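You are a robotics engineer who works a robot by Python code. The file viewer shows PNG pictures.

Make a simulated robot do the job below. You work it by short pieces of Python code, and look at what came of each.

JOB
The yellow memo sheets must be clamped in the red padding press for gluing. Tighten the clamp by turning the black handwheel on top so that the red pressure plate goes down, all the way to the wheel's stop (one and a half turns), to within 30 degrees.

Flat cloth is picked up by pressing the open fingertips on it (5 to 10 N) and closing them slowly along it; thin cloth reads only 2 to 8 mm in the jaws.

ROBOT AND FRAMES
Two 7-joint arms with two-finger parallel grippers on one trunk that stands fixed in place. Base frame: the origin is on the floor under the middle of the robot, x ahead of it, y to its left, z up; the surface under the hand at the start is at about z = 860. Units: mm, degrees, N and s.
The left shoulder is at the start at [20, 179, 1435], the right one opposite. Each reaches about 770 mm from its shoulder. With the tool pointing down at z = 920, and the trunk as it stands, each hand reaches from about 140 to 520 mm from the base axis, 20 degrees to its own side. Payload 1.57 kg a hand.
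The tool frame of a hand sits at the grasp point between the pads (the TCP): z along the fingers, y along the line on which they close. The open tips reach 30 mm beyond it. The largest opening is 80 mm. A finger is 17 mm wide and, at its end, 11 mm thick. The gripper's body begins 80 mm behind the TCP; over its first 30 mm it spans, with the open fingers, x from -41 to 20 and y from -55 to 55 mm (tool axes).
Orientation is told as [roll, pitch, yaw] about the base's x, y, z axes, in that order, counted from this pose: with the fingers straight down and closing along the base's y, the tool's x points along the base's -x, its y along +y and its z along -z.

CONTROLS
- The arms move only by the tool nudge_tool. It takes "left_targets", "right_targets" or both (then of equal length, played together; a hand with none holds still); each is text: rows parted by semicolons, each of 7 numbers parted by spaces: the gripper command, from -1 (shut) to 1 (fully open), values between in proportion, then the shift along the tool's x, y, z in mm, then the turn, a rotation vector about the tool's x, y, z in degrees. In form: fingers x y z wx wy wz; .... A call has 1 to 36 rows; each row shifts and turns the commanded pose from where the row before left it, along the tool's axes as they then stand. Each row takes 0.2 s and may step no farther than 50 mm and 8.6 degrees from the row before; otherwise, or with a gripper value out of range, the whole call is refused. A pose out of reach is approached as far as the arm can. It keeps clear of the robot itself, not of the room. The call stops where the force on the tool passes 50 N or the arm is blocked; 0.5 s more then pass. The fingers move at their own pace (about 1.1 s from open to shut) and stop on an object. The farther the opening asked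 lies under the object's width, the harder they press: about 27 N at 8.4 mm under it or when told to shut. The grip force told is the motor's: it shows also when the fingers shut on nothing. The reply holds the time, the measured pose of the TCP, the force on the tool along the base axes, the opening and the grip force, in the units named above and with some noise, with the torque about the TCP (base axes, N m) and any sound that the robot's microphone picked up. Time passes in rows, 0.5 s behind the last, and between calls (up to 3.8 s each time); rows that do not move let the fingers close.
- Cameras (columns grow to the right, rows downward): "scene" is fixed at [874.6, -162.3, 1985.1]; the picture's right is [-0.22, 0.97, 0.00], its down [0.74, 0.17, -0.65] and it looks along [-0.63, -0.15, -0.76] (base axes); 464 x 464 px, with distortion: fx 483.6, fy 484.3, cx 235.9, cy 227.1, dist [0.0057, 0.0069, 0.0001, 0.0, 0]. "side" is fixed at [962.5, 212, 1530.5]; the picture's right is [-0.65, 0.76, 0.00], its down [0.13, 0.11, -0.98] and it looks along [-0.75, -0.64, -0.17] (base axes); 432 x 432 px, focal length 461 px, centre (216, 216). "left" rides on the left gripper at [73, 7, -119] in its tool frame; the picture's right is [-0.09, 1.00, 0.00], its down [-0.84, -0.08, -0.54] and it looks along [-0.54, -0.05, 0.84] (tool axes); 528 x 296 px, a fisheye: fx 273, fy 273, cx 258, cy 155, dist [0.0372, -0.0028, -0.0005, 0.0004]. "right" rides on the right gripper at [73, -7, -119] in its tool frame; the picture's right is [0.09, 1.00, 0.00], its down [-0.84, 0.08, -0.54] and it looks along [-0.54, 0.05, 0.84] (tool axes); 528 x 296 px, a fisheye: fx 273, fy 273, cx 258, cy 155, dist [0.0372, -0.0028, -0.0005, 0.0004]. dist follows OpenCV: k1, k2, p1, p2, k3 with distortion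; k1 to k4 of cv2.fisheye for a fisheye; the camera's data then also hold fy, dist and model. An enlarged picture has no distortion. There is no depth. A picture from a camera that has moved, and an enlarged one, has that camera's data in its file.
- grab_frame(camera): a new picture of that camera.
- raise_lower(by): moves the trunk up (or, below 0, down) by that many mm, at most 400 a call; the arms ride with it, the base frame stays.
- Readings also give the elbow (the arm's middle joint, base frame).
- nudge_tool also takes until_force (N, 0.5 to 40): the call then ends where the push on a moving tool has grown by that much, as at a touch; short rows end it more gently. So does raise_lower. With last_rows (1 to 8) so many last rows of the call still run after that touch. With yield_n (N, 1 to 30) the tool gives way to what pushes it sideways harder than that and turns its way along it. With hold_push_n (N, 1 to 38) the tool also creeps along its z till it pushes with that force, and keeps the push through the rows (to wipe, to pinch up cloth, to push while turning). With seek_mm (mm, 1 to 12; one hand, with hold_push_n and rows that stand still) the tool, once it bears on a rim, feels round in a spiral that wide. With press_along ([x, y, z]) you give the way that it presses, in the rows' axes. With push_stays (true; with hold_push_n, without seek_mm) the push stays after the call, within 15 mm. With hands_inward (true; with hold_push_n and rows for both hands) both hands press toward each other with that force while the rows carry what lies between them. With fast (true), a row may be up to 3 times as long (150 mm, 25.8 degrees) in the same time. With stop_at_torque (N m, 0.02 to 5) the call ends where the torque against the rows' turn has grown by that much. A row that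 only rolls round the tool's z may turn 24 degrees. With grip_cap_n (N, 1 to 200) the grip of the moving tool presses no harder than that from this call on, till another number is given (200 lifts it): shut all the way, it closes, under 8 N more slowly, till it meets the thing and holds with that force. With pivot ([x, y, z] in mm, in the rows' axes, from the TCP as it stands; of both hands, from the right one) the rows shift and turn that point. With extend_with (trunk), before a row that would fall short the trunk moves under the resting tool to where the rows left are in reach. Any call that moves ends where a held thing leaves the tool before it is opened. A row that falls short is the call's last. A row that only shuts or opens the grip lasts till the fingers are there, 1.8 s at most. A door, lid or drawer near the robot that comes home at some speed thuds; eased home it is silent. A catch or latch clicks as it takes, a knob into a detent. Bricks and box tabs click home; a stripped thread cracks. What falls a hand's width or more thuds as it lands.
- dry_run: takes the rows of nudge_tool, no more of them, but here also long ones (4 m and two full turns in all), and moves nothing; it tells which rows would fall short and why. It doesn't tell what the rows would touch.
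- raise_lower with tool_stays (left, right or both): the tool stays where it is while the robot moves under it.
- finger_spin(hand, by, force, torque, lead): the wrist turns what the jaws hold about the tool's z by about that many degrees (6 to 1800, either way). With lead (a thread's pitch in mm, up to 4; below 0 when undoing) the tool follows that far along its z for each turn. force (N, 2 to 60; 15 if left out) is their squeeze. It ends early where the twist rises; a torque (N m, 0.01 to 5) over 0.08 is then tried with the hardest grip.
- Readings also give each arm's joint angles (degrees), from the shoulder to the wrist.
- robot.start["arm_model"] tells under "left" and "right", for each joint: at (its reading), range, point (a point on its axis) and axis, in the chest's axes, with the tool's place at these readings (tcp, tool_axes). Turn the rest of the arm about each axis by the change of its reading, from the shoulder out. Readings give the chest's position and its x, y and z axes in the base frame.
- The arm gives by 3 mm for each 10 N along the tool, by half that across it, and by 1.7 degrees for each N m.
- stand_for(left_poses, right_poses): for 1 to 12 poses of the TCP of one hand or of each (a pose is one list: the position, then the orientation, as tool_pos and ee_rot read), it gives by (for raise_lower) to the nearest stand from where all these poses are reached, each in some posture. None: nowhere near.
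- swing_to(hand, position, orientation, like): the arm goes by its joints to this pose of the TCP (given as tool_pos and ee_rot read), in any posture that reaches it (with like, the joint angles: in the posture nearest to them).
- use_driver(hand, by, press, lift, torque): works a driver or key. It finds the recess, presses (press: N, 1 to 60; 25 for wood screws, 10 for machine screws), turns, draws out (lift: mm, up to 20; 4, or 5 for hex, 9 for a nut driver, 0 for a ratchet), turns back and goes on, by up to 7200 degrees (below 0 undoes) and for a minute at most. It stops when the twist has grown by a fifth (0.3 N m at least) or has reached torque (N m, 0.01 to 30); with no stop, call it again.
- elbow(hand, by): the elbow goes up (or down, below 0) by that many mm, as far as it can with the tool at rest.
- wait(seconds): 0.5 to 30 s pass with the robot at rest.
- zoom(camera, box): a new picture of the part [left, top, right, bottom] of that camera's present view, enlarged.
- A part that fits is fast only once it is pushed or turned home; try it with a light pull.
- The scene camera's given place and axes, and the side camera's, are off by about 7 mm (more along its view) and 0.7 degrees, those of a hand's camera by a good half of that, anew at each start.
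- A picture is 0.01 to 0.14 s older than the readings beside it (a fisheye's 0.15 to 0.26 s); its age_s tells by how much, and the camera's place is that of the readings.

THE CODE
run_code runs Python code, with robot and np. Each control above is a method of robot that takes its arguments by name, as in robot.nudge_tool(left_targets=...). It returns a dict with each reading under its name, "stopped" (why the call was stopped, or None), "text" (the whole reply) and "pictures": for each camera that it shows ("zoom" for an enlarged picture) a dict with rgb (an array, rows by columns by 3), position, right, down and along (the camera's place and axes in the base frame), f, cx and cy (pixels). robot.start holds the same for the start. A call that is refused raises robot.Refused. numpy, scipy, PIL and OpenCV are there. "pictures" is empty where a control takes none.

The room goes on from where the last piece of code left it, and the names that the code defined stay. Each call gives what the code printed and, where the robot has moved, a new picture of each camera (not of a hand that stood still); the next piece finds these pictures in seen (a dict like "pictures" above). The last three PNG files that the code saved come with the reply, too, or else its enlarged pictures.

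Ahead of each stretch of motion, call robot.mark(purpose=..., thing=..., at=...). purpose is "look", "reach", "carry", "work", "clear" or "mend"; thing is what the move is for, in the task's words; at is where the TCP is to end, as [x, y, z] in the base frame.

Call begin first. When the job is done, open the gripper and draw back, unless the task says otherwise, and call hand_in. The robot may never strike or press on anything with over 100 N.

Request:
begin()

```text
The code runs in /workdir/runs/start0.
time: 0.0
left_tool_pos: [339.3, -13.6, 1488.4]
left_ee_rot: [-0.1, 0.0, 0.0]
left_wrist_force: [-0.2, 0.0, -0.5]
left_ft_torque: [0.01, 0.0, 0.01]
left_gripper_width: 80.0
left_gripper_force: 0.1
left_joint angles: [129.5, 14.7, -89.8, 83.2, 127.5, -103.6, 73.1]
left_elbow: [241.1, 224.3, 1617.9]
right_tool_pos: [221.9, -333.8, 1475.7]
right_ee_rot: [0.0, 0.0, 0.1]
right_wrist_force: [0.5, 0.4, 0.1]
right_ft_torque: [0.0, -0.04, -0.01]
right_gripper_width: 80.1
right_gripper_force: 0.0
right_joint angles: [22.3, 120.1, 11.6, 112.8, -48.1, 108.1, -153.2]
right_elbow: [-14.8, -427.5, 1586.6]
trunk travel left (down, up): [-488.0, 82.0]
chest position: [-0.2, -0.4, 1434.6]
chest axes: [[1.0, 0.0, 0.0], [0.0, 1.0, 0.0], [0.0, 0.0, 1.0]]
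at 0 s; pictures: scene, right, left, side
```

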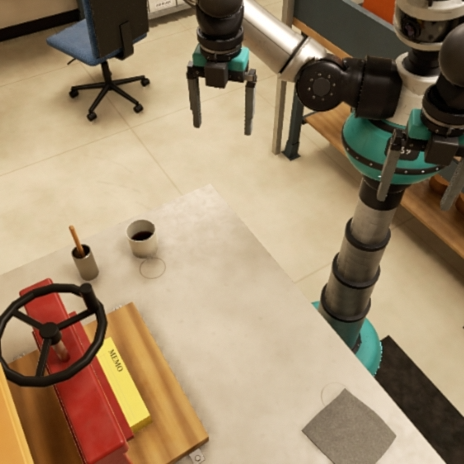

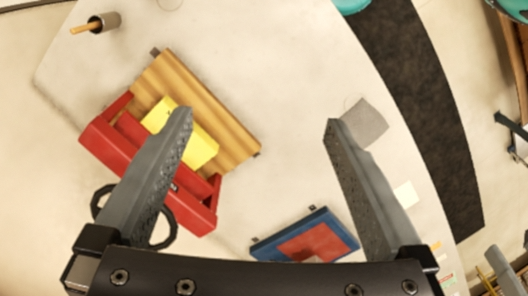

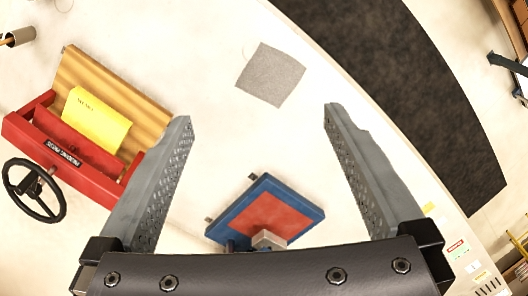

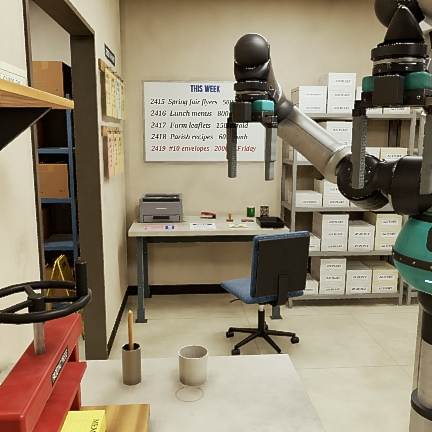

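```python
from PIL import Image
import json
S=robot.start
print(S.keys())
for k,v in S['pictures'].items():
    print(k,{a:(b if a!='rgb' else b.shape) for a,b in v.items()})
print(S['arm_model'])
z1=robot.zoom(camera='scene',box=[0,265,135,400])
z2=robot.zoom(camera='side',box=[0,240,130,370])
z3=robot.zoom(camera='left',box=[0,120,120,240])
for i,z in enumerate([z1,z2,z3]):
    p=z['pictures']['zoom']
    print({a:(b if a!='rgb' else b.shape) for a,b in p.items()})
    Image.fromarray(p['rgb']).save(f'z{i}.png')
```

```text
dict_keys(['stopped', 'text', 'time', 'left_tool_pos', 'left_ee_rot', 'left_wrist_force', 'left_ft_torque', 'left_gripper_width', 'left_gripper_force', 'left_joint angles', 'left_elbow', 'right_tool_pos', 'right_ee_rot', 'right_wrist_force', 'right_ft_torque', 'right_gripper_width', 'right_gripper_force', 'right_joint angles', 'right_elbow', 'trunk travel left (down, up)', 'chest position', 'chest axes', 'pictures', 'arm_model'])
scene {'position': array([ 874.6, -162.3, 1985.1]), 'right': array([-0.2241,  0.9746,  0.    ]), 'down': array([ 0.7406,  0.1703, -0.6501]), 'along': array([-0.6335, -0.1457, -0.7599]), 'f': 483.6, 'cx': 235.9, 'cy': 227.1, 'fy': 484.3, 'dist': array([0.0057, 0.0069, 0.0001, 0.    , 0.    ]), 'model': 'radial', 'age_s': 0.036, 'rgb': (464, 464, 3)}
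right {'position': array([ 146.9, -340.8, 1596. ]), 'right': array([-0.0928,  0.9957,  0.    ]), 'down': array([0.8362, 0.0779, 0.5429]), 'along': array([ 0.5406,  0.0504, -0.8398]), 'f': 273.0, 'cx': 258.0, 'cy': 155.0, 'fy': 273.0, 'dist': array([ 0.0372, -0.0028, -0.0005,  0.0004]), 'model': 'fisheye', 'age_s': 0.201, 'rgb': (296, 528, 3)}
left {'position': array([ 264.7,   -7.4, 1607.4]), 'right': array([ 0.0927,  0.9957, -0.0017]), 'down': array([ 0.8362, -0.077 ,  0.5431]), 'along': array([ 0.5406, -0.0517, -0.8397]), 'f': 273.0, 'cx': 258.0, 'cy': 155.0, 'fy': 273.0, 'dist': array([ 0.0372, -0.0028, -0.0005,  0.0004]), 'model': 'fisheye', 'age_s': 0.227, 'rgb': (296, 528, 3)}
side {'position': array([ 962.5,  212. , 1530.5]), 'right': array([-0.6507,  0.7593,  0.    ]), 'down': array([ 0.1327,  0.1137, -0.9846]), 'along': array([-0.7477, -0.6407, -0.1748]), 'f': 461.2, 'cx': 216.0, 'cy': 216.0, 'age_s': 0.025, 'rgb': (432, 432, 3)}
{'left': {'at': [129.49, 14.72, -89.84, 83.16, 127.48, -103.64, 73.15], 'range': [[-66.0, 170.0], [-23.0, 147.0], [-147.0, 147.0], [2.0, 144.0], [-164.0, 164.0], [-115.0, 115.0], [-172.0, 172.0]], 'point': [[20.0, 113.2, 0.0], [20.0, 179.2, 0.0], [85.2, 201.4, 53.7], [242.9, 225.9, 183.7], [287.4, 156.3, 220.8], [339.0, -13.7, 263.9], [338.9, -13.7, 208.9]], 'axis': [[0.0, -1.0, 0.0], [-0.636, 0.0, 0.7717], [-0.7464, -0.2542, -0.6151], [0.6365, -0.0027, -0.7713], [-0.2819, 0.93, -0.2359], [-0.957, -0.2901, 0.0002], [0.0001, 0.0002, 1.0]], 'slides': [False, False, False, False, False, False, False], 'tcp': [338.9, -13.8, 53.9], 'tool_axes': [[-1.0, -0.0002, 0.0001], [-0.0002, 1.0, -0.0002], [-0.0001, -0.0002, -1.0]]}, 'right': {'at': [22.28, 120.09, 11.63, 112.84, -48.14, 108.1, -153.2], 'range': [[-66.0, 170.0], [-23.0, 147.0], [-147.0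, 147.0], [2.0, 144.0], [-164.0, 164.0], [-115.0, 115.0], [-172.0, 172.0]], 'point': [[20.0, -113.2, 0.0], [20.0, -179.2, 0.0], [3.4, -254.8, 40.5], [-11.6, -428.3, 150.2], [65.7, -412.9, 194.9], [220.7, -334.5, 251.7], [220.7, -334.5, 196.7]], 'axis': [[0.0, -1.0, 0.0], [-0.9253, 0.0, -0.3791], [-0.1901, -0.8653, 0.4639], [-0.5078, 0.491, 0.7078], [0.8481, 0.4289, 0.3109], [-0.4513, 0.8924, -0.0001], [0.0003, 0.0001, -1.0]], 'slides': [False, False, False, False, False, False, False], 'tcp': [220.8, -334.5, 41.7], 'tool_axes': [[-1.0, -0.0004, -0.0003], [-0.0004, 1.0, 0.0001], [0.0003, 0.0001, -1.0]]}}
{'position': array([ 874.6, -162.3, 1985.1]), 'right': array([-0.2241,  0.9746,  0.    ]), 'down': array([ 0.7406,  0.1703, -0.6501]), 'along': array([-0.6335, -0.1457, -0.7599]), 'f': 1665.5, 'cx': 810.9, 'cy': -130.0, 'age_s': 0.036, 'rgb': (464, 464, 3)}
{'position': array([ 962.5,  212. , 1530.5]), 'right': array([-0.6507,  0.7593,  0.    ]), 'down': array([ 0.1327,  0.1137, -0.9846]), 'along': array([-0.7477, -0.6407, -0.1748]), 'f': 1532.7, 'cx': 717.8, 'cy': -79.8, 'age_s': 0.025, 'rgb': (432, 432, 3)}
{'position': array([ 264.7,   -7.4, 1607.4]), 'right': array([ 0.0927,  0.9957, -0.0017]), 'down': array([ 0.8362, -0.077 ,  0.5431]), 'along': array([ 0.5406, -0.0517, -0.8397]), 'f': 644.0, 'cx': 881.4, 'cy': 176.1, 'age_s': 0.227, 'rgb': (528, 528, 3)}
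at 0 s; pictures: z0.png, z1.png, z2.png
```

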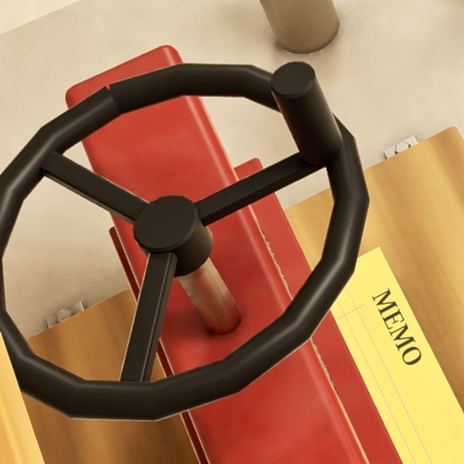

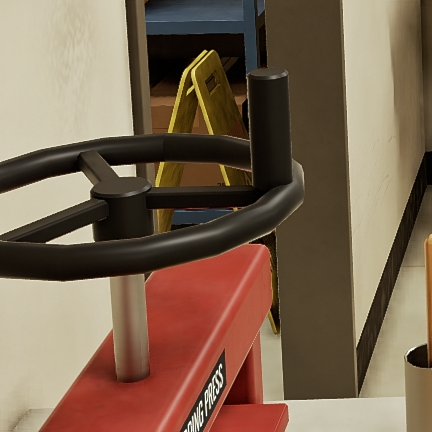

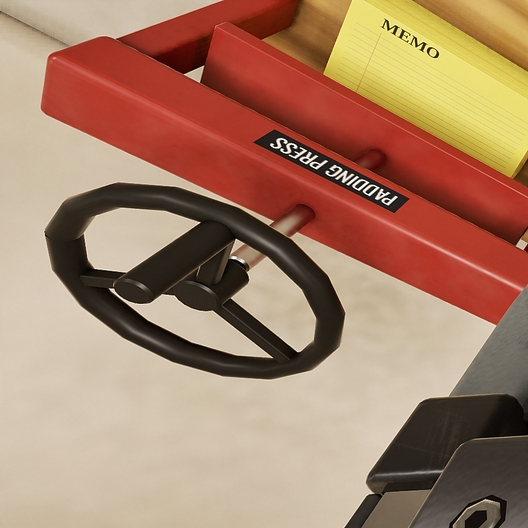

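```python
P=[z['pictures']['zoom'] for z in (z1,z2,z3)]
def ray(p,u,v):
    d=p['along']+p['right']*(u-p['cx'])/p['f']+p['down']*(v-p['cy'])/p.get('fy',p['f'])
    return np.array(p['position'],float),d/np.linalg.norm(d)
def tri(rs):
    A=np.zeros((3,3));b=np.zeros(3)
    for o,d in rs:
        M=np.eye(3)-np.outer(d,d);A+=M;b+=M@o
    x=np.linalg.solve(A,b)
    return x,[round(float(np.linalg.norm(np.cross(x-o,d))),1) for o,d in rs]
hub=[(166,222),(121,186),(197,295)]
han=[(293,79),(267,73),(133,290)]
for pts in (hub,han):
    rs=[ray(p,*q) for p,q in zip(P,pts)]
    print(tri(rs)); 
    for i in range(3): print('   ',tri(rs[:i]+rs[i+1:]))
z4=robot.zoom(camera='right',box=[70,145,200,275])
z5=robot.zoom(camera='side',box=[0,0,250,250])
z6=robot.zoom(camera='scene',box=[0,230,234,464])
for i,z in enumerate([z4,z5,z6]):
    p=z['pictures']['zoom']
    Image.fromarray(p['rgb']).save(f'z{i}.png')
```

```text
(array([ 558.29934955, -565.25838045, 1240.72041251]), [6.8, 5.5, 2.4])
    (array([ 562.13244027, -567.91409517, 1237.95326307]), [1.4, 1.4])
    (array([ 555.77958325, -560.25289572, 1247.28249785]), [2.7, 2.7])
    (array([ 553.96821316, -570.82477341, 1235.54129799]), [5.4, 5.4])
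(array([ 500.09941085, -507.67315783, 1303.37017568]), [6.1, 5.0, 2.2])
    (array([ 503.41316605, -509.93304342, 1300.86425345]), [1.4, 1.4])
    (array([ 498.34055007, -503.4574925 , 1308.87232203]), [2.5, 2.5])
    (array([ 495.5065463 , -512.42414383, 1299.04636652]), [4.9, 4.9])
at 0 s; pictures: z0.png, z1.png, z2.png
```

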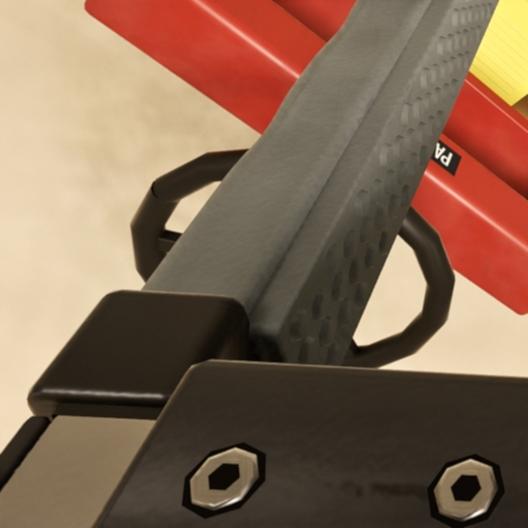

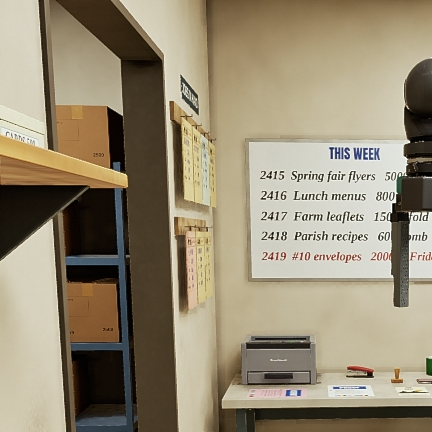

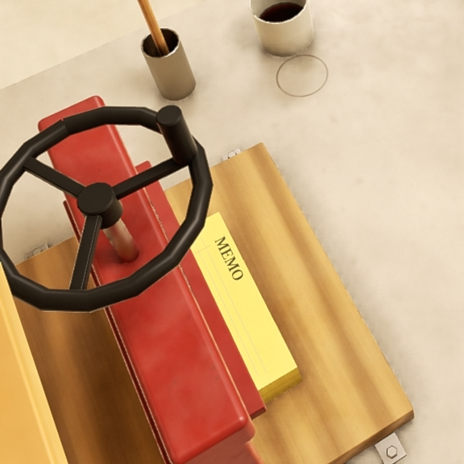

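```python
from scipy.spatial.transform import Rotation as Rot
from scipy.optimize import least_squares
np.set_printoptions(precision=2,suppress=True,linewidth=160)
p5=z5['pictures']['zoom'];p6=z6['pictures']['zoom']
# shelf front-top edge
o1,a=ray(p6,0,275);_,b=ray(p6,62,462);n1=np.cross(a,b)
for q in [(0,136),(127,174)]:
    o,d=ray(p5,*q);t=((o1-o)@n1)/(d@n1);print('shelf',o+t*d)
AM=S['arm_model']['right']
at=np.array(AM['at']);rng=np.array(AM['range']);pts=np.array(AM['point']);axs=np.array(AM['axis']);axs/=np.linalg.norm(axs,axis=1)[:,None]
def fk(q):
    R=np.eye(3);t=np.zeros(3);J=[]
    for i in range(7):
        J.append(R@pts[i]+t)
        Ri=Rot.from_rotvec(axs[i]*np.radians(q[i]-at[i])).as_matrix()
        t=R@(pts[i]-Ri@pts[i])+t;R=R@Ri
    return R@np.array(AM['tcp'])+t,R@np.array(AM['tool_axes']).T,np.array(J)
R0=np.diag([-1.,1,-1])
def rpy2R(r): return Rot.from_euler('xyz',r,degrees=True).as_matrix()@R0
def R2rpy(R): return Rot.from_matrix(R@R0.T).as_euler('xyz',degrees=True)
def Rtool(psi,t):
    psi,t=np.radians([psi,t])
    z=np.array([np.cos(t)*np.cos(psi),np.cos(t)*np.sin(psi),-np.sin(t)])
    x=np.array([np.sin(t)*np.cos(psi),np.sin(t)*np.sin(psi),np.cos(t)])
    return np.c_[x,np.cross(z,x),z]
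for e in [2,5,10,15,20,25,30,35,40,50]:
    q=at.copy();q[3]=e;_,_,J=fk(q);print(e,np.linalg.norm(J[5]-J[1]))
C=np.array([558,-565.]);Rr=82
for t in [10,15,20,25,30]:
    R=Rtool(-35.7,t)
    poses=[[*(C+Rr*np.array([np.cos(a),np.sin(a)])),1280,*R2rpy(R)] for a in np.radians(-35.7+np.arange(0,360,45))]
    poses=[[float(x) for x in p] for p in poses]
    r=robot.stand_for(right_poses=poses);print(t,R2rpy(R),r['text'])
```

```text
shelf [ 619.09 -521.14 1614.65]
shelf [ 260.76 -881.62 1616.77]
2 560.9369491436346
5 561.9718116740403
10 562.8418182191851
15 562.6421044397727
20 561.3730522953608
25 559.0370889521771
30 555.6386824048583
35 551.1843334278858
40 545.6825638916569
50 531.5808609923331
10 [  0.   80.  144.3] by: None
15 [  0.   75.  144.3] by: None
20 [  0.   70.  144.3] by: None
25 [  0.   65.  144.3] by: None
30 [  0.   60.  144.3] by: None
at 0 s; pictures: scene, side
```

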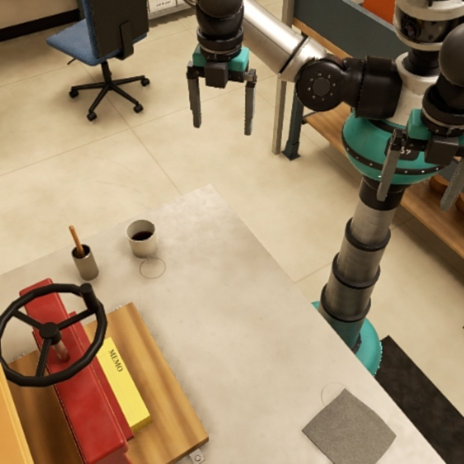

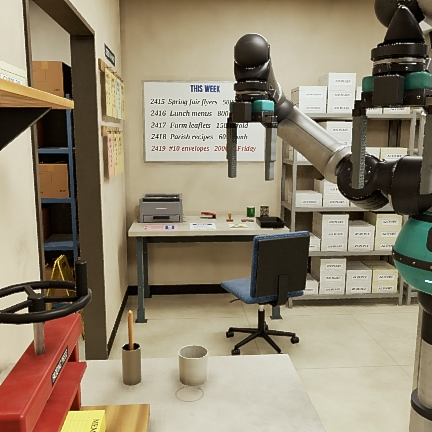

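```python
sh=np.array([20,-179.6]);u=(C-sh)/np.linalg.norm(C-sh);print(np.linalg.norm(C-sh),np.degrees(np.arctan2(u[1],u[0])))
for t in [0,10,20,30,45]:
    R=Rtool(-35.7,t);out=[]
    for d in [580,660,700,715,730,745,760]:
        p=[float(x) for x in [*(sh+u*d),1280,*R2rpy(R)]]
        out.append((d,robot.stand_for(right_poses=[p])['by']))
    print(t,out)
def row_from(p0,Ra,p1,Rb,g):
    return [g,*(Ra.T@(np.array(p1)-np.array(p0))),*Rot.from_matrix(Ra.T@Rb).as_rotvec(degrees=True)]
def txt(rows): return '; '.join(' '.join(f'{x:.3f}' for x in r) for r in rows)
pc=np.array(S['right_tool_pos']);Rc=rpy2R(S['right_ee_rot'])
R=Rtool(-35.7,15)
way=[np.array([*(sh+u*d),1385]) for d in [500,580,700,720,730,740,750,760]]
rows=[row_from(pc,Rc,way[0],R,1)]+[row_from(a,R,b,R,1) for a,b in zip(way[:-1],way[1:])]
print(robot.dry_run(right_targets=txt(rows))['text'])
```

```text
661.7984285263905 -35.616178898694926
solution.py:74: UserWarning: Gimbal lock detected. Setting third angle to zero since it is not possible to uniquely determine all angles.
0 [(580, 0.0), (660, -100.0), (700, -100.0), (715, -100.0), (730, -100.0), (745, None), (760, None)]
10 [(580, 0.0), (660, -100.0), (700, -100.0), (715, -100.0), (730, -100.0), (745, None), (760, None)]
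20 [(580, 0.0), (660, -100.0), (700, -100.0), (715, -100.0), (730, -100.0), (745, None), (760, None)]
30 [(580, 0.0), (660, 0.0), (700, 0.0), (715, None), (730, None), (745, None), (760, None)]
45 [(580, 0.0), (660, 0.0), (700, None), (715, None), (730, None), (745, None), (760, None)]
right hand would fall short: row 1, 2, 3, 4, 5, 6, 7, 8 (row 1: joint 6, 7 at its end (1 is at the shoulder); short by 208.0 mm and 120.0 degrees; another posture of the arm reaches the last pose; with extend_with the robot looks for a place from which the rows are in reach)
at 0 s; pictures: scene, side
```

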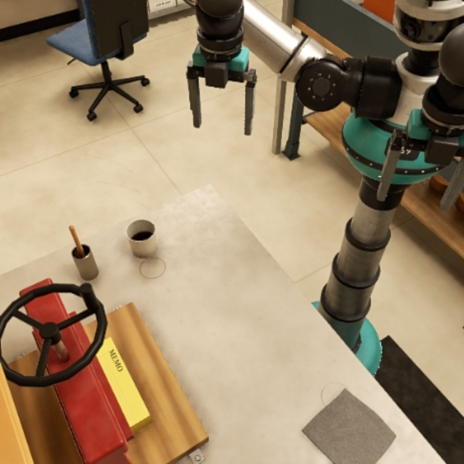

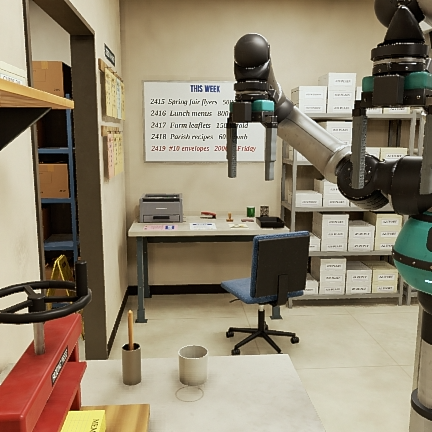

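```python
for t in [5,10,15,20]:
    R=Rtool(-35.7,t);out=[]
    for d in [730,733,736,739,742,745]:
        p=[float(x) for x in [*(sh+u*d),1434.6-d*np.tan(np.radians(t))*0.28,*R2rpy(R)]]
        out.append((d,robot.stand_for(right_poses=[p])['by']))
    print(t,out)
Rz=lambda a:Rot.from_euler('z',a,degrees=True).as_matrix()
for sgn in (1,-1):
    R=Rtool(-35.7,15)
    Rd=R@Rz(180)
    ds=[500,580,700,720,730,735,740,745,750,755,760,765,770]
    way=[np.array([*(sh+u*d),1385]) for d in ds]
    rows=[row_from(pc,Rc,way[0],Rd,1),[1,0,0,0,0,0,90*sgn],[1,0,0,0,0,0,90*sgn]]+[row_from(a,R,b,R,1) for a,b in zip(way[:-1],way[1:])]
    r=robot.dry_run(right_targets=txt(rows));print(sgn,r['text'],r.keys())
```

```text
5 [(730, 0.0), (733, 0.0), (736, 0.0), (739, 0.0), (742, 0.0), (745, None)]
10 [(730, 0.0), (733, 0.0), (736, 0.0), (739, 0.0), (742, None), (745, None)]
15 [(730, 0.0), (733, 0.0), (736, 0.0), (739, None), (742, None), (745, None)]
20 [(730, 0.0), (733, None), (736, None), (739, None), (742, None), (745, None)]
1 right hand would fall short: row 15 (row 15: the arm is stretched; short by 4.0 mm and 0.0 degrees; no clear posture reaches the last pose from here; with extend_with the robot looks for a place from which the rows are in reach) dict_keys(['stopped', 'text', 'right hand would fall short', 'pictures'])
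-1 right hand would fall short: row 3, 4, 5, 6, 7, 8, 9, 10, 11, 12, 13, 14, 15 (row 3: joint 5, 7 at its end (1 is at the shoulder); short by 2.0 mm and 70.0 degrees; no clear posture reaches the last pose from here; with extend_with the robot looks for a place from which the rows are in reach) dict_keys(['stopped', 'text', 'right hand would fall short', 'pictures'])
at 0 s; pictures: scene, side
```

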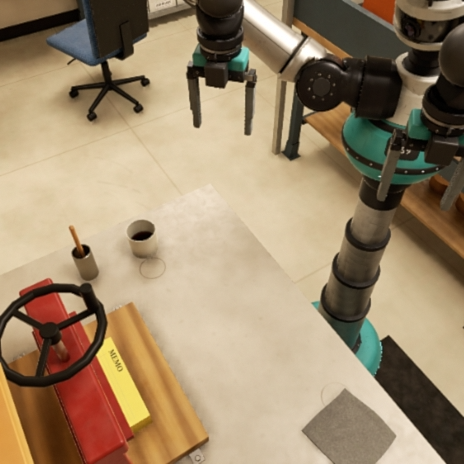

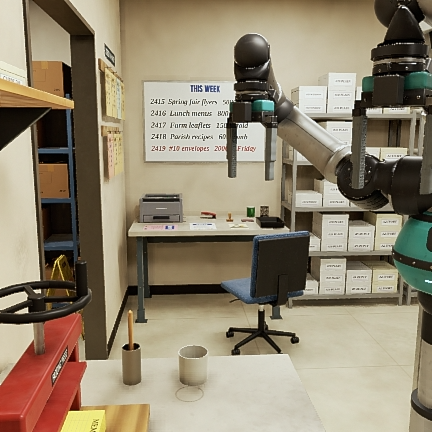

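```python
def swivel(J):
    s,e,w=J[1],J[3],J[5];a=(w-s)/np.linalg.norm(w-s)
    dn=np.array([0,0,-1.]);dn-=a*(a@dn);dn/=np.linalg.norm(dn);rt=np.cross(dn,a)
    v=e-s;return np.degrees(np.arctan2(v@rt,v@dn))
print('start swivel',swivel(fk(at)[2]))
def ik(p,R,q0,sw,chest):
    def f(q):
        pp,RR,J=fk(q)
        return np.r_[pp+chest-p,3*Rot.from_matrix(RR.T@R).as_rotvec(degrees=True),0.5*(swivel(J)-sw)]
    r=least_squares(f,np.clip(q0,rng[:,0]+.1,rng[:,1]-.1),bounds=(rng[:,0],rng[:,1]));return r.x,r.cost
chest=np.array([0,0,1335.]);R=Rtool(-35.7,15)
rs=np.random.RandomState(0)
pre=np.array([*(sh+u*505),1298])
for sw in [30,60,90,120]:
    sols=[]
    for k in range(14):
        q,c=ik(pre,R,rs.uniform(rng[:,0],rng[:,1]),sw,chest)
        if c<1e-3 and not any(np.abs(q-s).max()<3 for s in sols): sols.append(q)
    for q in sols:
        qs=[];qq=q;cm=0
        for a in np.radians(144.3-np.arange(0,361,15)):
            qq,c=ik(np.array([*(C+Rr*np.array([np.cos(a),np.sin(a)])),1278]),R,qq,sw,chest);qs.append(qq);cm=max(cm,c)
        qs=np.array(qs);print(sw,q.round(),'\n    ',qs.min(0).round(),qs.max(0).round(),round(cm,2))
```

```text
start swivel 94.46380153695945
30 [  15.   42.   22.  127.    9.  -83. -152.] 
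     [  19.   38.  -14.   44.   -1.  -70. -167.] [  64.   51.   23.  108.   21.  -36. -148.] 0.0
60 [  -0.   66.   20.  127.   16.  -77. -125.] 
     [   7.   51.  -48.   44.    9.  -67. -145.] [  72.   69.   14.  108.   29.  -32. -123.] 0.0
60 [  -0.   66.   20.  127. -164.   77.   55.] 
     [   7.   51.  -55.   44. -164.   32.   35.] [  72.   70.   14.  107. -151.   66.   65.] 39.09
90 [  72.   95.  -69.  127. -160.   68.   82.] 
     [   6.   55. -105.   44. -163.   26.   57.] [ 105.   91.   -6.  108. -144.   62.   82.] 0.0
120 [  5. 117. -19. 127.  19. -59. -68.] 
     [-66. 110. -13.  47.  14. -54. -92.] [ -8. 132.  44. 108.  39. -16. -70.] 36.74
120 [   5.  117.  -19.  127. -161.   59.  112.] 
     [ -66.  110.  -12.   47. -164.   16.   88.] [  -7.  132.   44.  108. -141.   54.  110.] 36.76
at 0 s; pictures: none, as the robot has not moved
```

```python
chest0=np.array([0,0,1434.6])
pre=np.array([*(sh+u*508),1297]);preH=pre+[0,0,100]
qg,c=ik(preH,R,np.array([0,66,20,127,16,-77,-125.]),68,chest0);print(qg,c,preH)
for s in np.linspace(0,1,11):
    p,RR,J=fk(at+(qg-at)*s);p=p+chest0;tip=p+RR[:,2]*30
    print(round(s,1),tip.round(),'shelf gap',round((1140-(tip[0]-tip[1]))/2**.5),'elbow',(J[3]+chest0).round(),'wrist',(J[5]+chest0).round())
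zz=robot.zoom(camera='left',box=[190,150,335,295])
```

```text
[  -6.58   72.83   21.35  125.88   17.42  -74.46 -117.85] 2.419629975639042e-24 [ 432.97 -475.44 1397.  ]
0.0 [ 221. -334. 1446.] shelf gap 413 elbow [ -12. -428. 1585.] wrist [ 221. -334. 1686.]
0.1 [ 275. -265. 1439.] shelf gap 424 elbow [   3. -440. 1567.] wrist [ 234. -340. 1664.]
0.2 [ 319. -202. 1462.] shelf gap 438 elbow [  15. -449. 1547.] wrist [ 246. -344. 1640.]
0.3 [ 358. -161. 1506.] shelf gap 439 elbow [  26. -457. 1525.] wrist [ 256. -348. 1617.]
0.4 [ 395. -153. 1558.] shelf gap 418 elbow [  35. -463. 1503.] wrist [ 263. -351. 1593.]
0.5 [ 432. -180. 1602.] shelf gap 373 elbow [  41. -468. 1479.] wrist [ 269. -353. 1569.]
0.6 [ 466. -236. 1622.] shelf gap 309 elbow [  45. -470. 1454.] wrist [ 273. -355. 1544.]
0.7 [ 493. -309. 1608.] shelf gap 239 elbow [  47. -470. 1429.] wrist [ 274. -356. 1521.]
0.8 [ 504. -385. 1559.] shelf gap 177 elbow [  46. -469. 1404.] wrist [ 274. -357. 1497.]
0.9 [ 493. -450. 1482.] shelf gap 139 elbow [  43. -466. 1380.] wrist [ 272. -357. 1474.]
1.0 [ 457. -492. 1389.] shelf gap 135 elbow [  37. -460. 1356.] wrist [ 268. -357. 1451.]
at 0 s; pictures: 078_zoom.png
```

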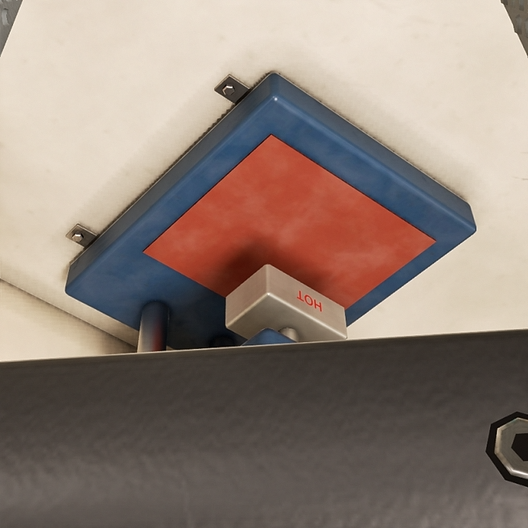

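```python
def chain(p0,Ra,poses,g):
    rows=[]
    for i,(p,Rb) in enumerate(poses):
        rows.append(row_from(p0,Ra,p,Rb,g[i] if hasattr(g,'__len__') else g));p0,Ra=p,Rb
    return rows
def appr(s,roll,kp=1.,kr=1.):
    ax=np.cross([0,0,-1.],R[:,2]);ax/=np.linalg.norm(ax)
    Rs=Rot.from_rotvec(ax*np.radians(75)*s**kp).as_matrix()@R0@Rz(roll*s**kr)
    return pc+(preH-pc)*s,Rs
circ=[(np.array([*(C+Rr*np.array([np.cos(a),np.sin(a)])),1378]),R) for a in np.radians(135-np.arange(0,541,45))]
for roll in (215.7,-144.3):
  for kp,kr in [(1,1),(0.6,1.5),(1.5,0.7)]:
    poses=[appr(s,roll,kp,kr) for s in np.linspace(0,1,13)[1:]]
    assert np.allclose(poses[-1][1],R,atol=1e-6)
    print(roll,kp,kr,robot.dry_run(right_targets=txt(chain(pc,Rc,poses+circ,1)))['text'])
    for sg in (1,-1):
        print('     probe',sg,robot.dry_run(right_targets=txt(chain(pc,Rc,poses,1)+[[1,0,0,0,0,0,20*sg]]*18))['text'][:190])
```

```text
215.7 1 1 every row is in reach
     probe 1 right hand would fall short: row 18, 19, 20, 21, 22, 23, 24, 25, 26, 27 (row 18: joint 3, 7 at its end (1 is at the shoulder); short by 2.0 mm and 16.0 degrees; another posture of the arm re
     probe -1 right hand would fall short: row 28, 29, 30 (row 28: joint 5, 7 at its end (1 is at the shoulder); short by 2.0 mm and 16.0 degrees; another posture of the arm reaches the last pose; with ex
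215.7 0.6 1.5 every row is in reach
     probe 1 right hand would fall short: row 19, 20, 21, 22, 23, 24, 25, 26, 27, 28, 29, 30 (row 19: joint 5, 7 at its end (1 is at the shoulder); short by 2.0 mm and 14.0 degrees; another posture of th
     probe -1 right hand would fall short: row 28, 29, 30 (row 28: joint 5, 7 at its end (1 is at the shoulder); short by 2.0 mm and 16.0 degrees; another posture of the arm reaches the last pose; with ex
215.7 1.5 0.7 every row is in reach
     probe 1 right hand would fall short: row 18, 19, 20, 21, 22, 23, 24, 25, 26, 27 (row 18: joint 3, 7 at its end (1 is at the shoulder); short by 1.0 mm and 16.0 degrees; another posture of the arm re
     probe -1 right hand would fall short: row 28, 29, 30 (row 28: joint 5, 7 at its end (1 is at the shoulder); short by 2.0 mm and 16.0 degrees; another posture of the arm reaches the last pose; with ex
-144.3 1 1 right hand would fall short: row 3, 4, 5, 6, 7, 8, 9, 10, 11, 12, 13, 14, 15, 16, 17, 18, 19, 20, 21, 22, 23, 24, 25 (row 3: joint 6, 7 at its end (1 is at the shoulder); short by 19.0 mm and 11.0 degrees; another posture of the arm reaches the last pose; with extend_with the robot looks for a place from which the rows are in reach)
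     probe 1 right hand would fall short: row 3, 4, 5, 6, 7, 8, 9, 10, 11, 12, 13, 14, 15, 16, 17, 18 (row 3: joint 6, 7 at its end (1 is at the shoulder); short by 19.0 mm and 11.0 degrees; another post
     probe -1 right hand would fall short: row 3, 4, 5, 6, 7, 8, 9, 10, 11, 12, 13, 14, 15, 16, 25, 26, 27, 28, 29, 30 (row 3: joint 6, 7 at its end (1 is at the shoulder); short by 19.0 mm and 11.0 degre
-144.3 0.6 1.5 right hand would fall short: row 5, 6, 7, 8, 9, 10, 11, 12, 13, 14, 15, 16, 17, 18, 19, 20, 21, 22, 23, 24, 25 (row 5: joint 7 at its end (1 is at the shoulder); short by 23.0 mm and 13.0 degrees; another posture of the arm reaches the last pose; with extend_with the robot looks for a place from which the rows are in reach)
     probe 1 right hand would fall short: row 5, 6, 7, 8, 9, 10, 11, 12, 13, 14, 15 (row 5: joint 7 at its end (1 is at the shoulder); short by 23.0 mm and 13.0 degrees; another posture of the arm reache
     probe -1 right hand would fall short: row 5, 6, 7, 8, 9, 10, 11, 12, 13, 14, 15, 16, 28, 29, 30 (row 5: joint 7 at its end (1 is at the shoulder); short by 23.0 mm and 13.0 degrees; another posture o
-144.3 1.5 0.7 right hand would fall short: row 2, 3, 4, 5, 6, 7, 8, 9, 10, 11, 12, 13, 14, 15, 16, 17, 18, 19, 20, 21, 22, 23, 24, 25 (row 2: joint 6, 7 at its end (1 is at the shoulder); short by 23.0 mm and 16.0 degrees; another posture of the arm reaches the last pose; with extend_with the robot looks for a place from which the rows are in reach)
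     probe 1 right hand would fall short: row 2, 3, 4, 5, 6, 7, 8, 9, 10, 11, 12, 13, 14, 15, 16, 17, 18, 19 (row 2: joint 6, 7 at its end (1 is at the shoulder); short by 23.0 mm and 16.0 degrees; anoth
     probe -1 right hand would fall short: row 2, 3, 4, 5, 6, 7, 8, 9, 10, 11, 12, 13, 14, 15, 16, 25, 26, 27, 28, 29, 30 (row 2: joint 6, 7 at its end (1 is at the shoulder); short by 23.0 mm and 16.0 de
at 0 s; pictures: scene, side
```

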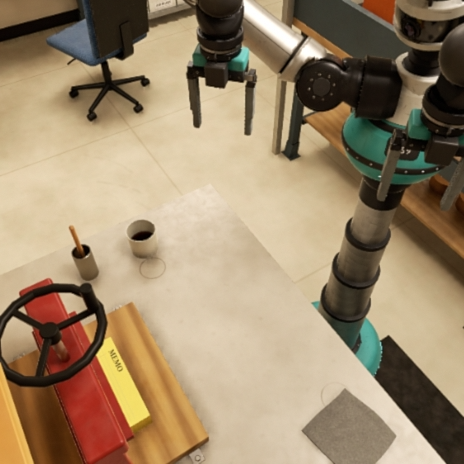

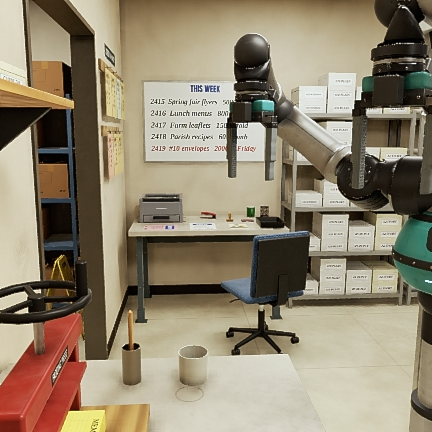

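```python
qg,c=ik(preH,R,np.array([0,66,20,127,16,-77,-125.]),60,chest0)
robot.mark(purpose='reach',thing='black handwheel (its upright handle)',at=[float(x) for x in preH])
try:
    r=robot.swing_to(hand='right',position=[float(x) for x in preH],orientation=[float(x) for x in R2rpy(R)],like=[float(x) for x in qg])
    print(r['text'])
except robot.Refused as e:
    print('refused',e)
```

```text
time: 4.7
left_tool_pos: [339.3, -13.5, 1488.4]
left_ee_rot: [-0.1, 0.0, 0.0]
left_wrist_force: [0.1, 0.2, -0.8]
left_ft_torque: [-0.02, -0.01, 0.01]
left_gripper_width: 80.0
left_gripper_force: 0.1
left_joint angles: [129.5, 14.7, -89.8, 83.1, 127.5, -103.7, 73.1]
left_elbow: [241.1, 224.3, 1617.9]
right_tool_pos: [432.7, -476.5, 1396.2]
right_ee_rot: [0.3, 75.0, 144.5]
right_wrist_force: [0.9, -0.4, 0.1]
right_ft_torque: [0.01, 0.0, 0.01]
right_gripper_width: 80.1
right_gripper_force: 0.1
right_joint angles: [-14.5, 77.6, 25.9, 125.8, 18.2, -72.8, -112.5]
right_elbow: [34.0, -467.7, 1378.6]
trunk travel left (down, up): [-488.0, 82.0]
chest position: [-0.2, -0.4, 1434.4]
chest axes: [[1.0, 0.0, 0.0], [0.0, 1.0, 0.0], [0.0, 0.0, 1.0]]
at 5 s; pictures: scene, right, side
```

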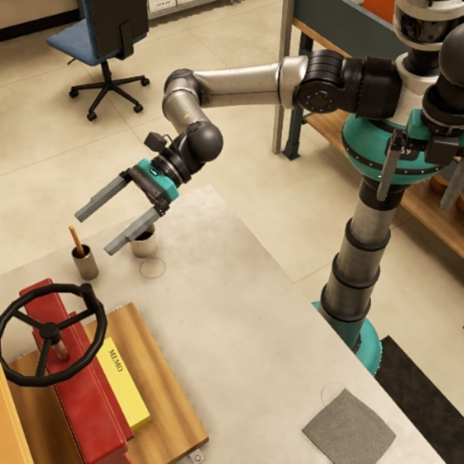

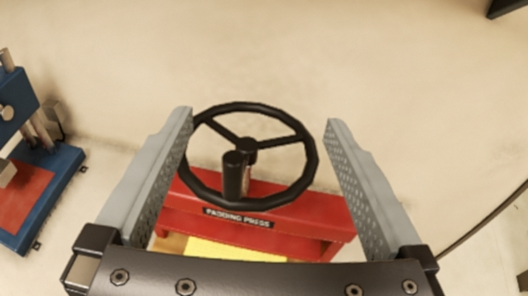

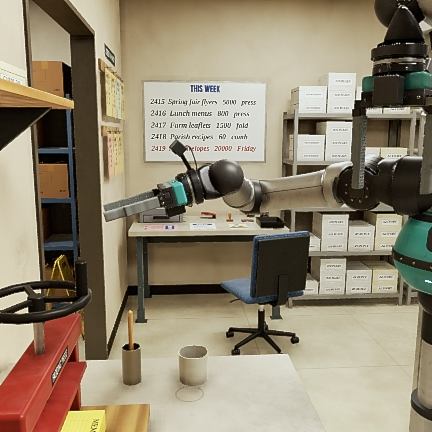

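```python
rA=r
zA=robot.zoom(camera='right',box=[170,85,330,245])['pictures']['zoom']
zAs=robot.zoom(camera='scene',box=[60,160,170,270])['pictures']['zoom']
zAd=robot.zoom(camera='side',box=[90,140,210,260])['pictures']['zoom']
for i,p in enumerate([zA,zAs,zAd]):
    Image.fromarray(p['rgb']).resize((p['rgb'].shape[1]*2,p['rgb'].shape[0]*2),Image.BICUBIC).save(f'z{i}.png')
    print({a:(b if a!='rgb' else b.shape) for a,b in p.items()})
```

```text
{'position': array([ 359.3, -415.5, 1498. ]), 'right': array([-0.56, -0.82,  0.09]), 'down': array([-0.65,  0.37, -0.67]), 'along': array([ 0.51, -0.43, -0.74]), 'f': 847.5, 'cx': 291.6, 'cy': 228.9, 'age_s': 0.207, 'rgb': (528, 528, 3)}
{'position': array([ 874.6, -162.3, 1985.1]), 'right': array([-0.22,  0.97,  0.  ]), 'down': array([ 0.74,  0.17, -0.65]), 'along': array([-0.63, -0.15, -0.76]), 'f': 2043.8, 'cx': 742.5, 'cy': 283.1, 'age_s': 0.042, 'rgb': (464, 464, 3)}
{'position': array([ 962.5,  212. , 1530.5]), 'right': array([-0.65,  0.76,  0.  ]), 'down': array([ 0.13,  0.11, -0.98]), 'along': array([-0.75, -0.64, -0.17]), 'f': 1660.4, 'cx': 453.6, 'cy': 273.6, 'age_s': 0.031, 'rgb': (432, 432, 3)}
at 5 s; pictures: z0.png, z1.png, z2.png
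```

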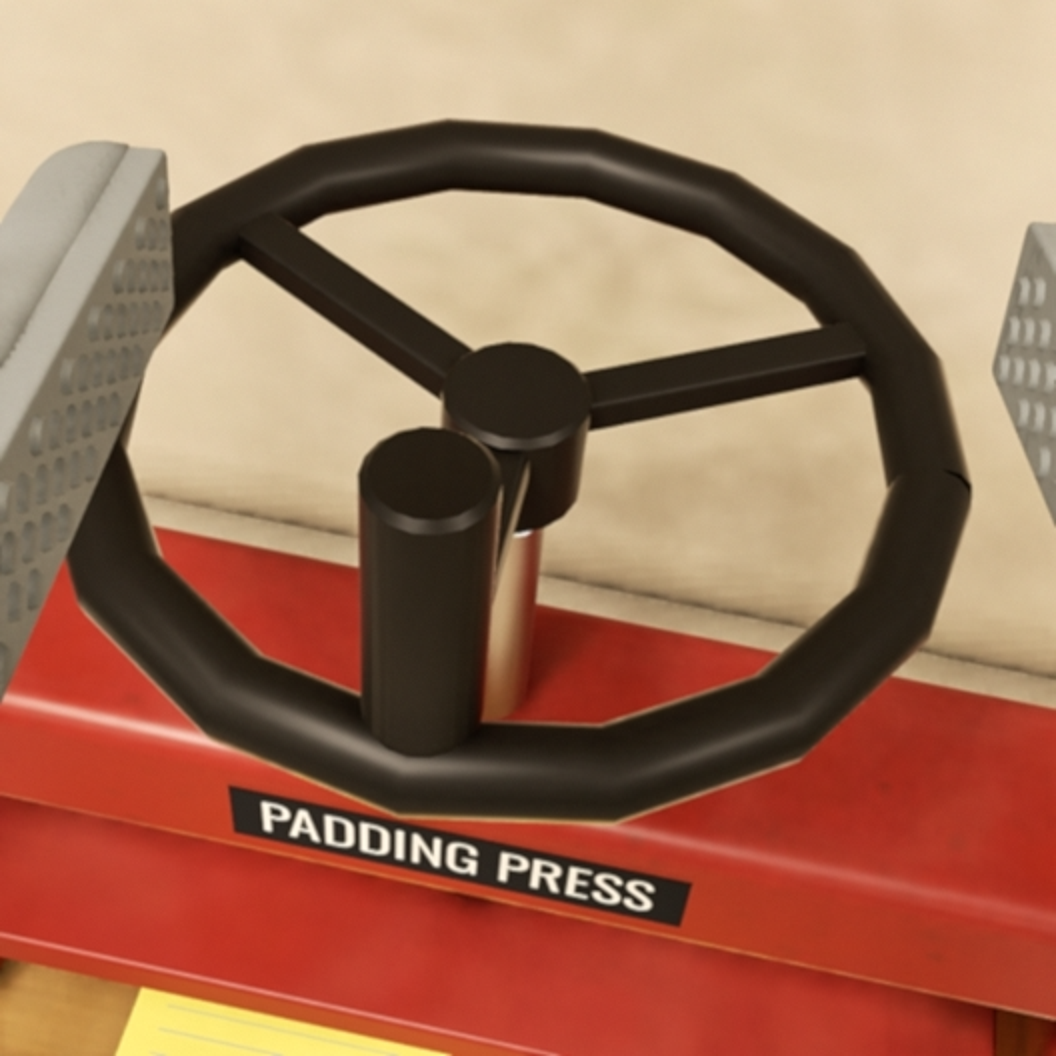

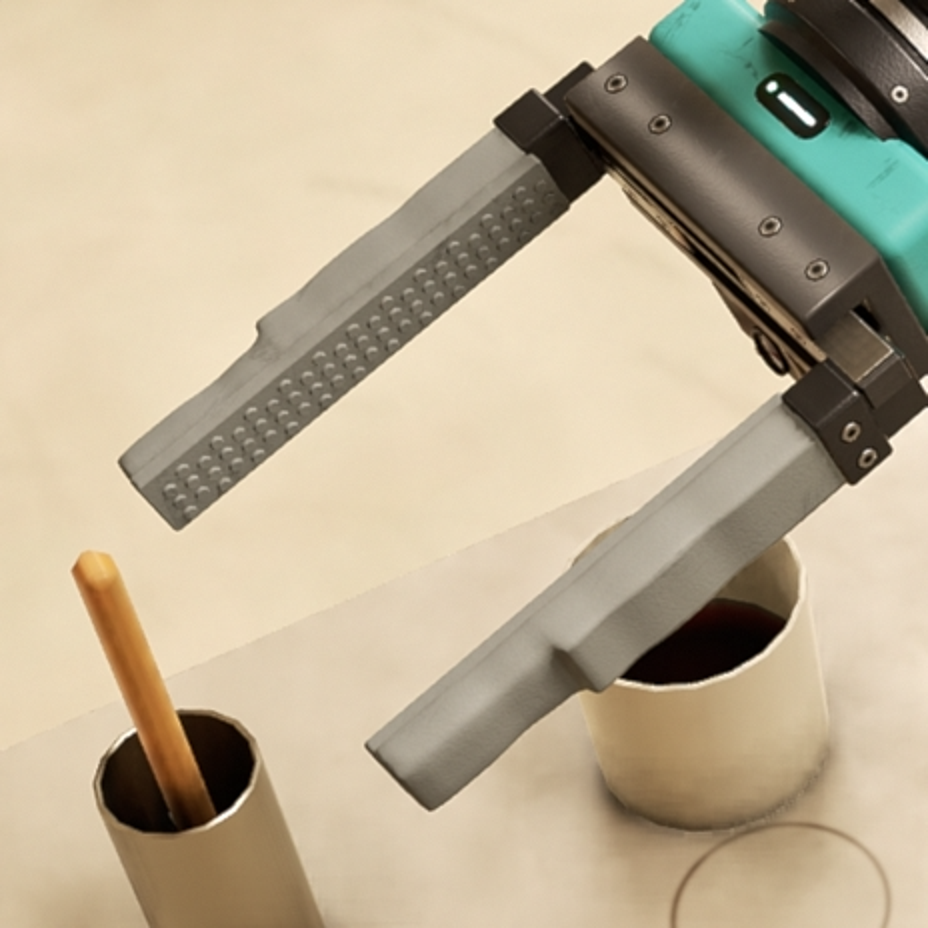

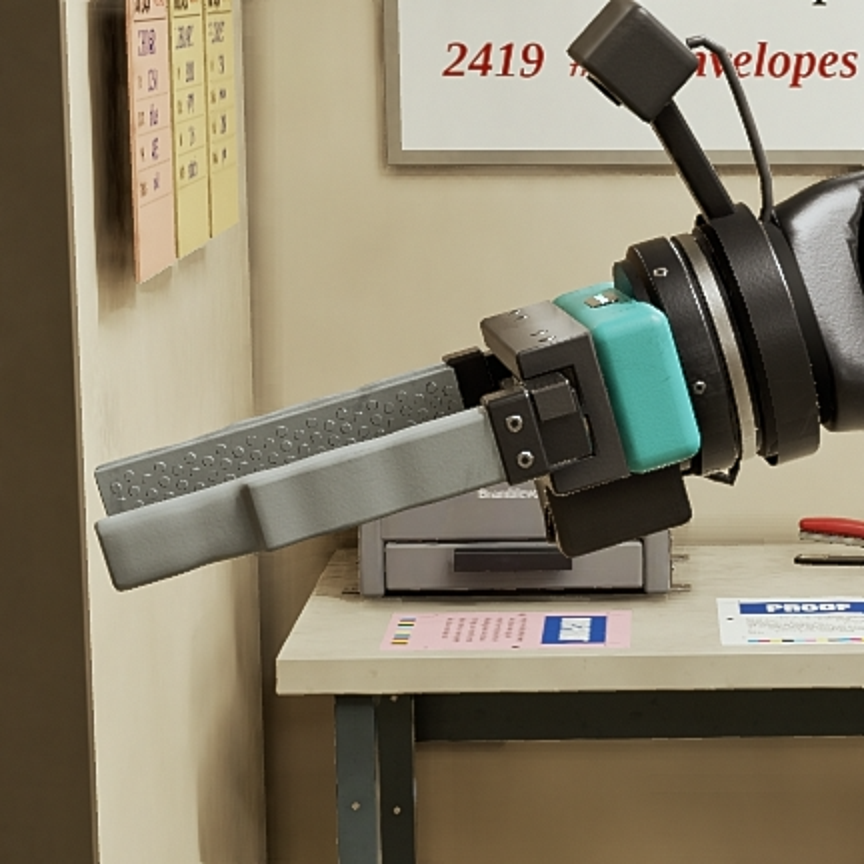

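```python
def proj(p,X):
    d=np.array(X)-p['position'];return np.array([p['cx']+p['f']*(d@p['right'])/(d@p['along']),p['cy']+p['f']*(d@p['down'])/(d@p['along'])])
pA=np.array(rA['right_tool_pos']);RA=rpy2R(rA['right_ee_rot'])
T=lambda v:pA+RA@np.array(v,float)
obs={'scene':(zAs,[((8.5,40,30),(135,484)),((-8.5,40,30),(178,530)),((8.5,-40,30),(365,745))]),
 'side':(zAd,[((8.5,40,30),(97,469)),((8.5,-40,30),(95,521)),((-8.5,-51,30),(118,591))]),
 'hand':(zA,[((8.5,-40,30),(163,151)),((8.5,40,30),(1029,224)),((-8.5,-40,30),(174,302)),((-8.5,40,30),(995,372))])}
off={}
for k,(p,L) in obs.items():
    es=[]
    for v,q in L:
        o,d=ray(p,q[0]/2,q[1]/2);X=T(v);e=(X-o)-d*((X-o)@d);es.append(e);print(k,v,proj(p,X)*2,q,e)
    off[k]=np.mean(es,0)
print(off)
for name,a,b in (('hub',hub,(516,390)),('handle',han,(430,474))):
    rr=[ray(P[0],*a[0]),ray(P[1],*a[1]),ray(zA,b[0]/2,b[1]/2)]
    print(name,'raw',tri(rr))
    rr=[(o+off[k],d) for (o,d),k in zip(rr,['scene','side','hand'])]
    print(name,tri(rr),tri(rr[:2]))
```

```text
scene (8.5, 40, 30) [136.47 537.42] (135, 484) [ 7.29  1.91 -6.81]
scene (-8.5, 40, 30) [177.87 581.51] (178, 530) [ 7.34  1.67 -6.55]
scene (8.5, -40, 30) [356.81 788.72] (365, 745) [ 6.54  0.21 -4.59]
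side (8.5, 40, 30) [ 96.25 463.94] (97, 469) [ 0.05 -0.29  1.39]
side (8.5, -40, 30) [ 96.82 511.9 ] (95, 521) [-0.59 -0.03  2.22]
side (-8.5, -51, 30) [118.37 584.99] (118, 591) [-0.23 -0.17  1.47]
hand (8.5, -40, 30) [158.35 151.65] (163, 151) [ 0.14  0.4  -0.02]
hand (8.5, 40, 30) [1001.7   222.71] (1029, 224) [ 1.82  1.65 -0.53]
hand (-8.5, -40, 30) [165.97 312.52] (174, 302) [-0.29  1.06 -0.7 ]
hand (-8.5, 40, 30) [963.91 375.95] (995, 372) [ 1.81  2.23 -1.05]
{'scene': array([ 7.06,  1.27, -5.98]), 'side': array([-0.26, -0.16,  1.7 ]), 'hand': array([ 0.87,  1.34, -0.58])}
hub raw (array([ 558.29, -565.02, 1240.99]), [6.7, 5.7, 2.3])
hub (array([ 561.88, -563.24, 1240.15]), [1.9, 1.7, 0.6]) (array([ 562.09, -562.62, 1240.29]), [1.8, 1.8])
handle raw (array([ 500.36, -507.27, 1303.94]), [6.1, 5.3, 2.3])
handle (array([ 504.16, -505.56, 1302.76]), [1.4, 1.0, 0.7]) (array([ 504.39, -504.91, 1302.86]), [1.2, 1.2])
at 5 s; pictures: none, as the robot has not moved
```

```python
robot.mark(purpose='reach',thing='black handwheel (its upright handle)',at=[float(x) for x in pre])
rB=robot.raise_lower(by=-100);print(rB['text'])
zB=robot.zoom(camera='right',box=[150,25,350,225])['pictures']['zoom']
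zBs=robot.zoom(camera='scene',box=[20,215,160,355])['pictures']['zoom']
zBd=robot.zoom(camera='side',box=[0,232,200,432])['pictures']['zoom']
def save(ps):
    for i,p in enumerate(ps):
        Image.fromarray(p['rgb']).resize((p['rgb'].shape[1]*2,p['rgb'].shape[0]*2),Image.BICUBIC).save(f'z{i}.png')
save([zB,zBs,zBd])
```

```text
time: 6.4
left_tool_pos: [339.5, -13.4, 1389.5]
left_ee_rot: [-0.1, 0.0, 0.0]
left_wrist_force: [-0.3, 0.5, 0.7]
left_ft_torque: [-0.01, -0.01, 0.03]
left_gripper_width: 80.0
left_gripper_force: 0.1
left_joint angles: [129.5, 14.7, -89.6, 82.9, 127.4, -103.9, 73.1]
left_elbow: [241.9, 224.8, 1516.0]
right_tool_pos: [433.6, -475.0, 1297.7]
right_ee_rot: [0.3, 75.1, 144.6]
right_wrist_force: [-0.2, -0.5, 0.6]
right_ft_torque: [0.02, 0.0, 0.02]
right_gripper_width: 80.1
right_gripper_force: 0.1
right_joint angles: [-14.5, 77.6, 26.0, 125.9, 18.2, -72.8, -112.5]
right_elbow: [32.9, -465.6, 1279.0]
trunk travel left (down, up): [-388.0, 182.0]
chest position: [-0.5, 1.0, 1335.0]
chest axes: [[1.0, 0.0, 0.0001], [0.0, 1.0, -0.0001], [-0.0001, 0.0001, 1.0]]
at 6 s; pictures: scene, right, left, side, z0.png, z1.png, z2.png
```

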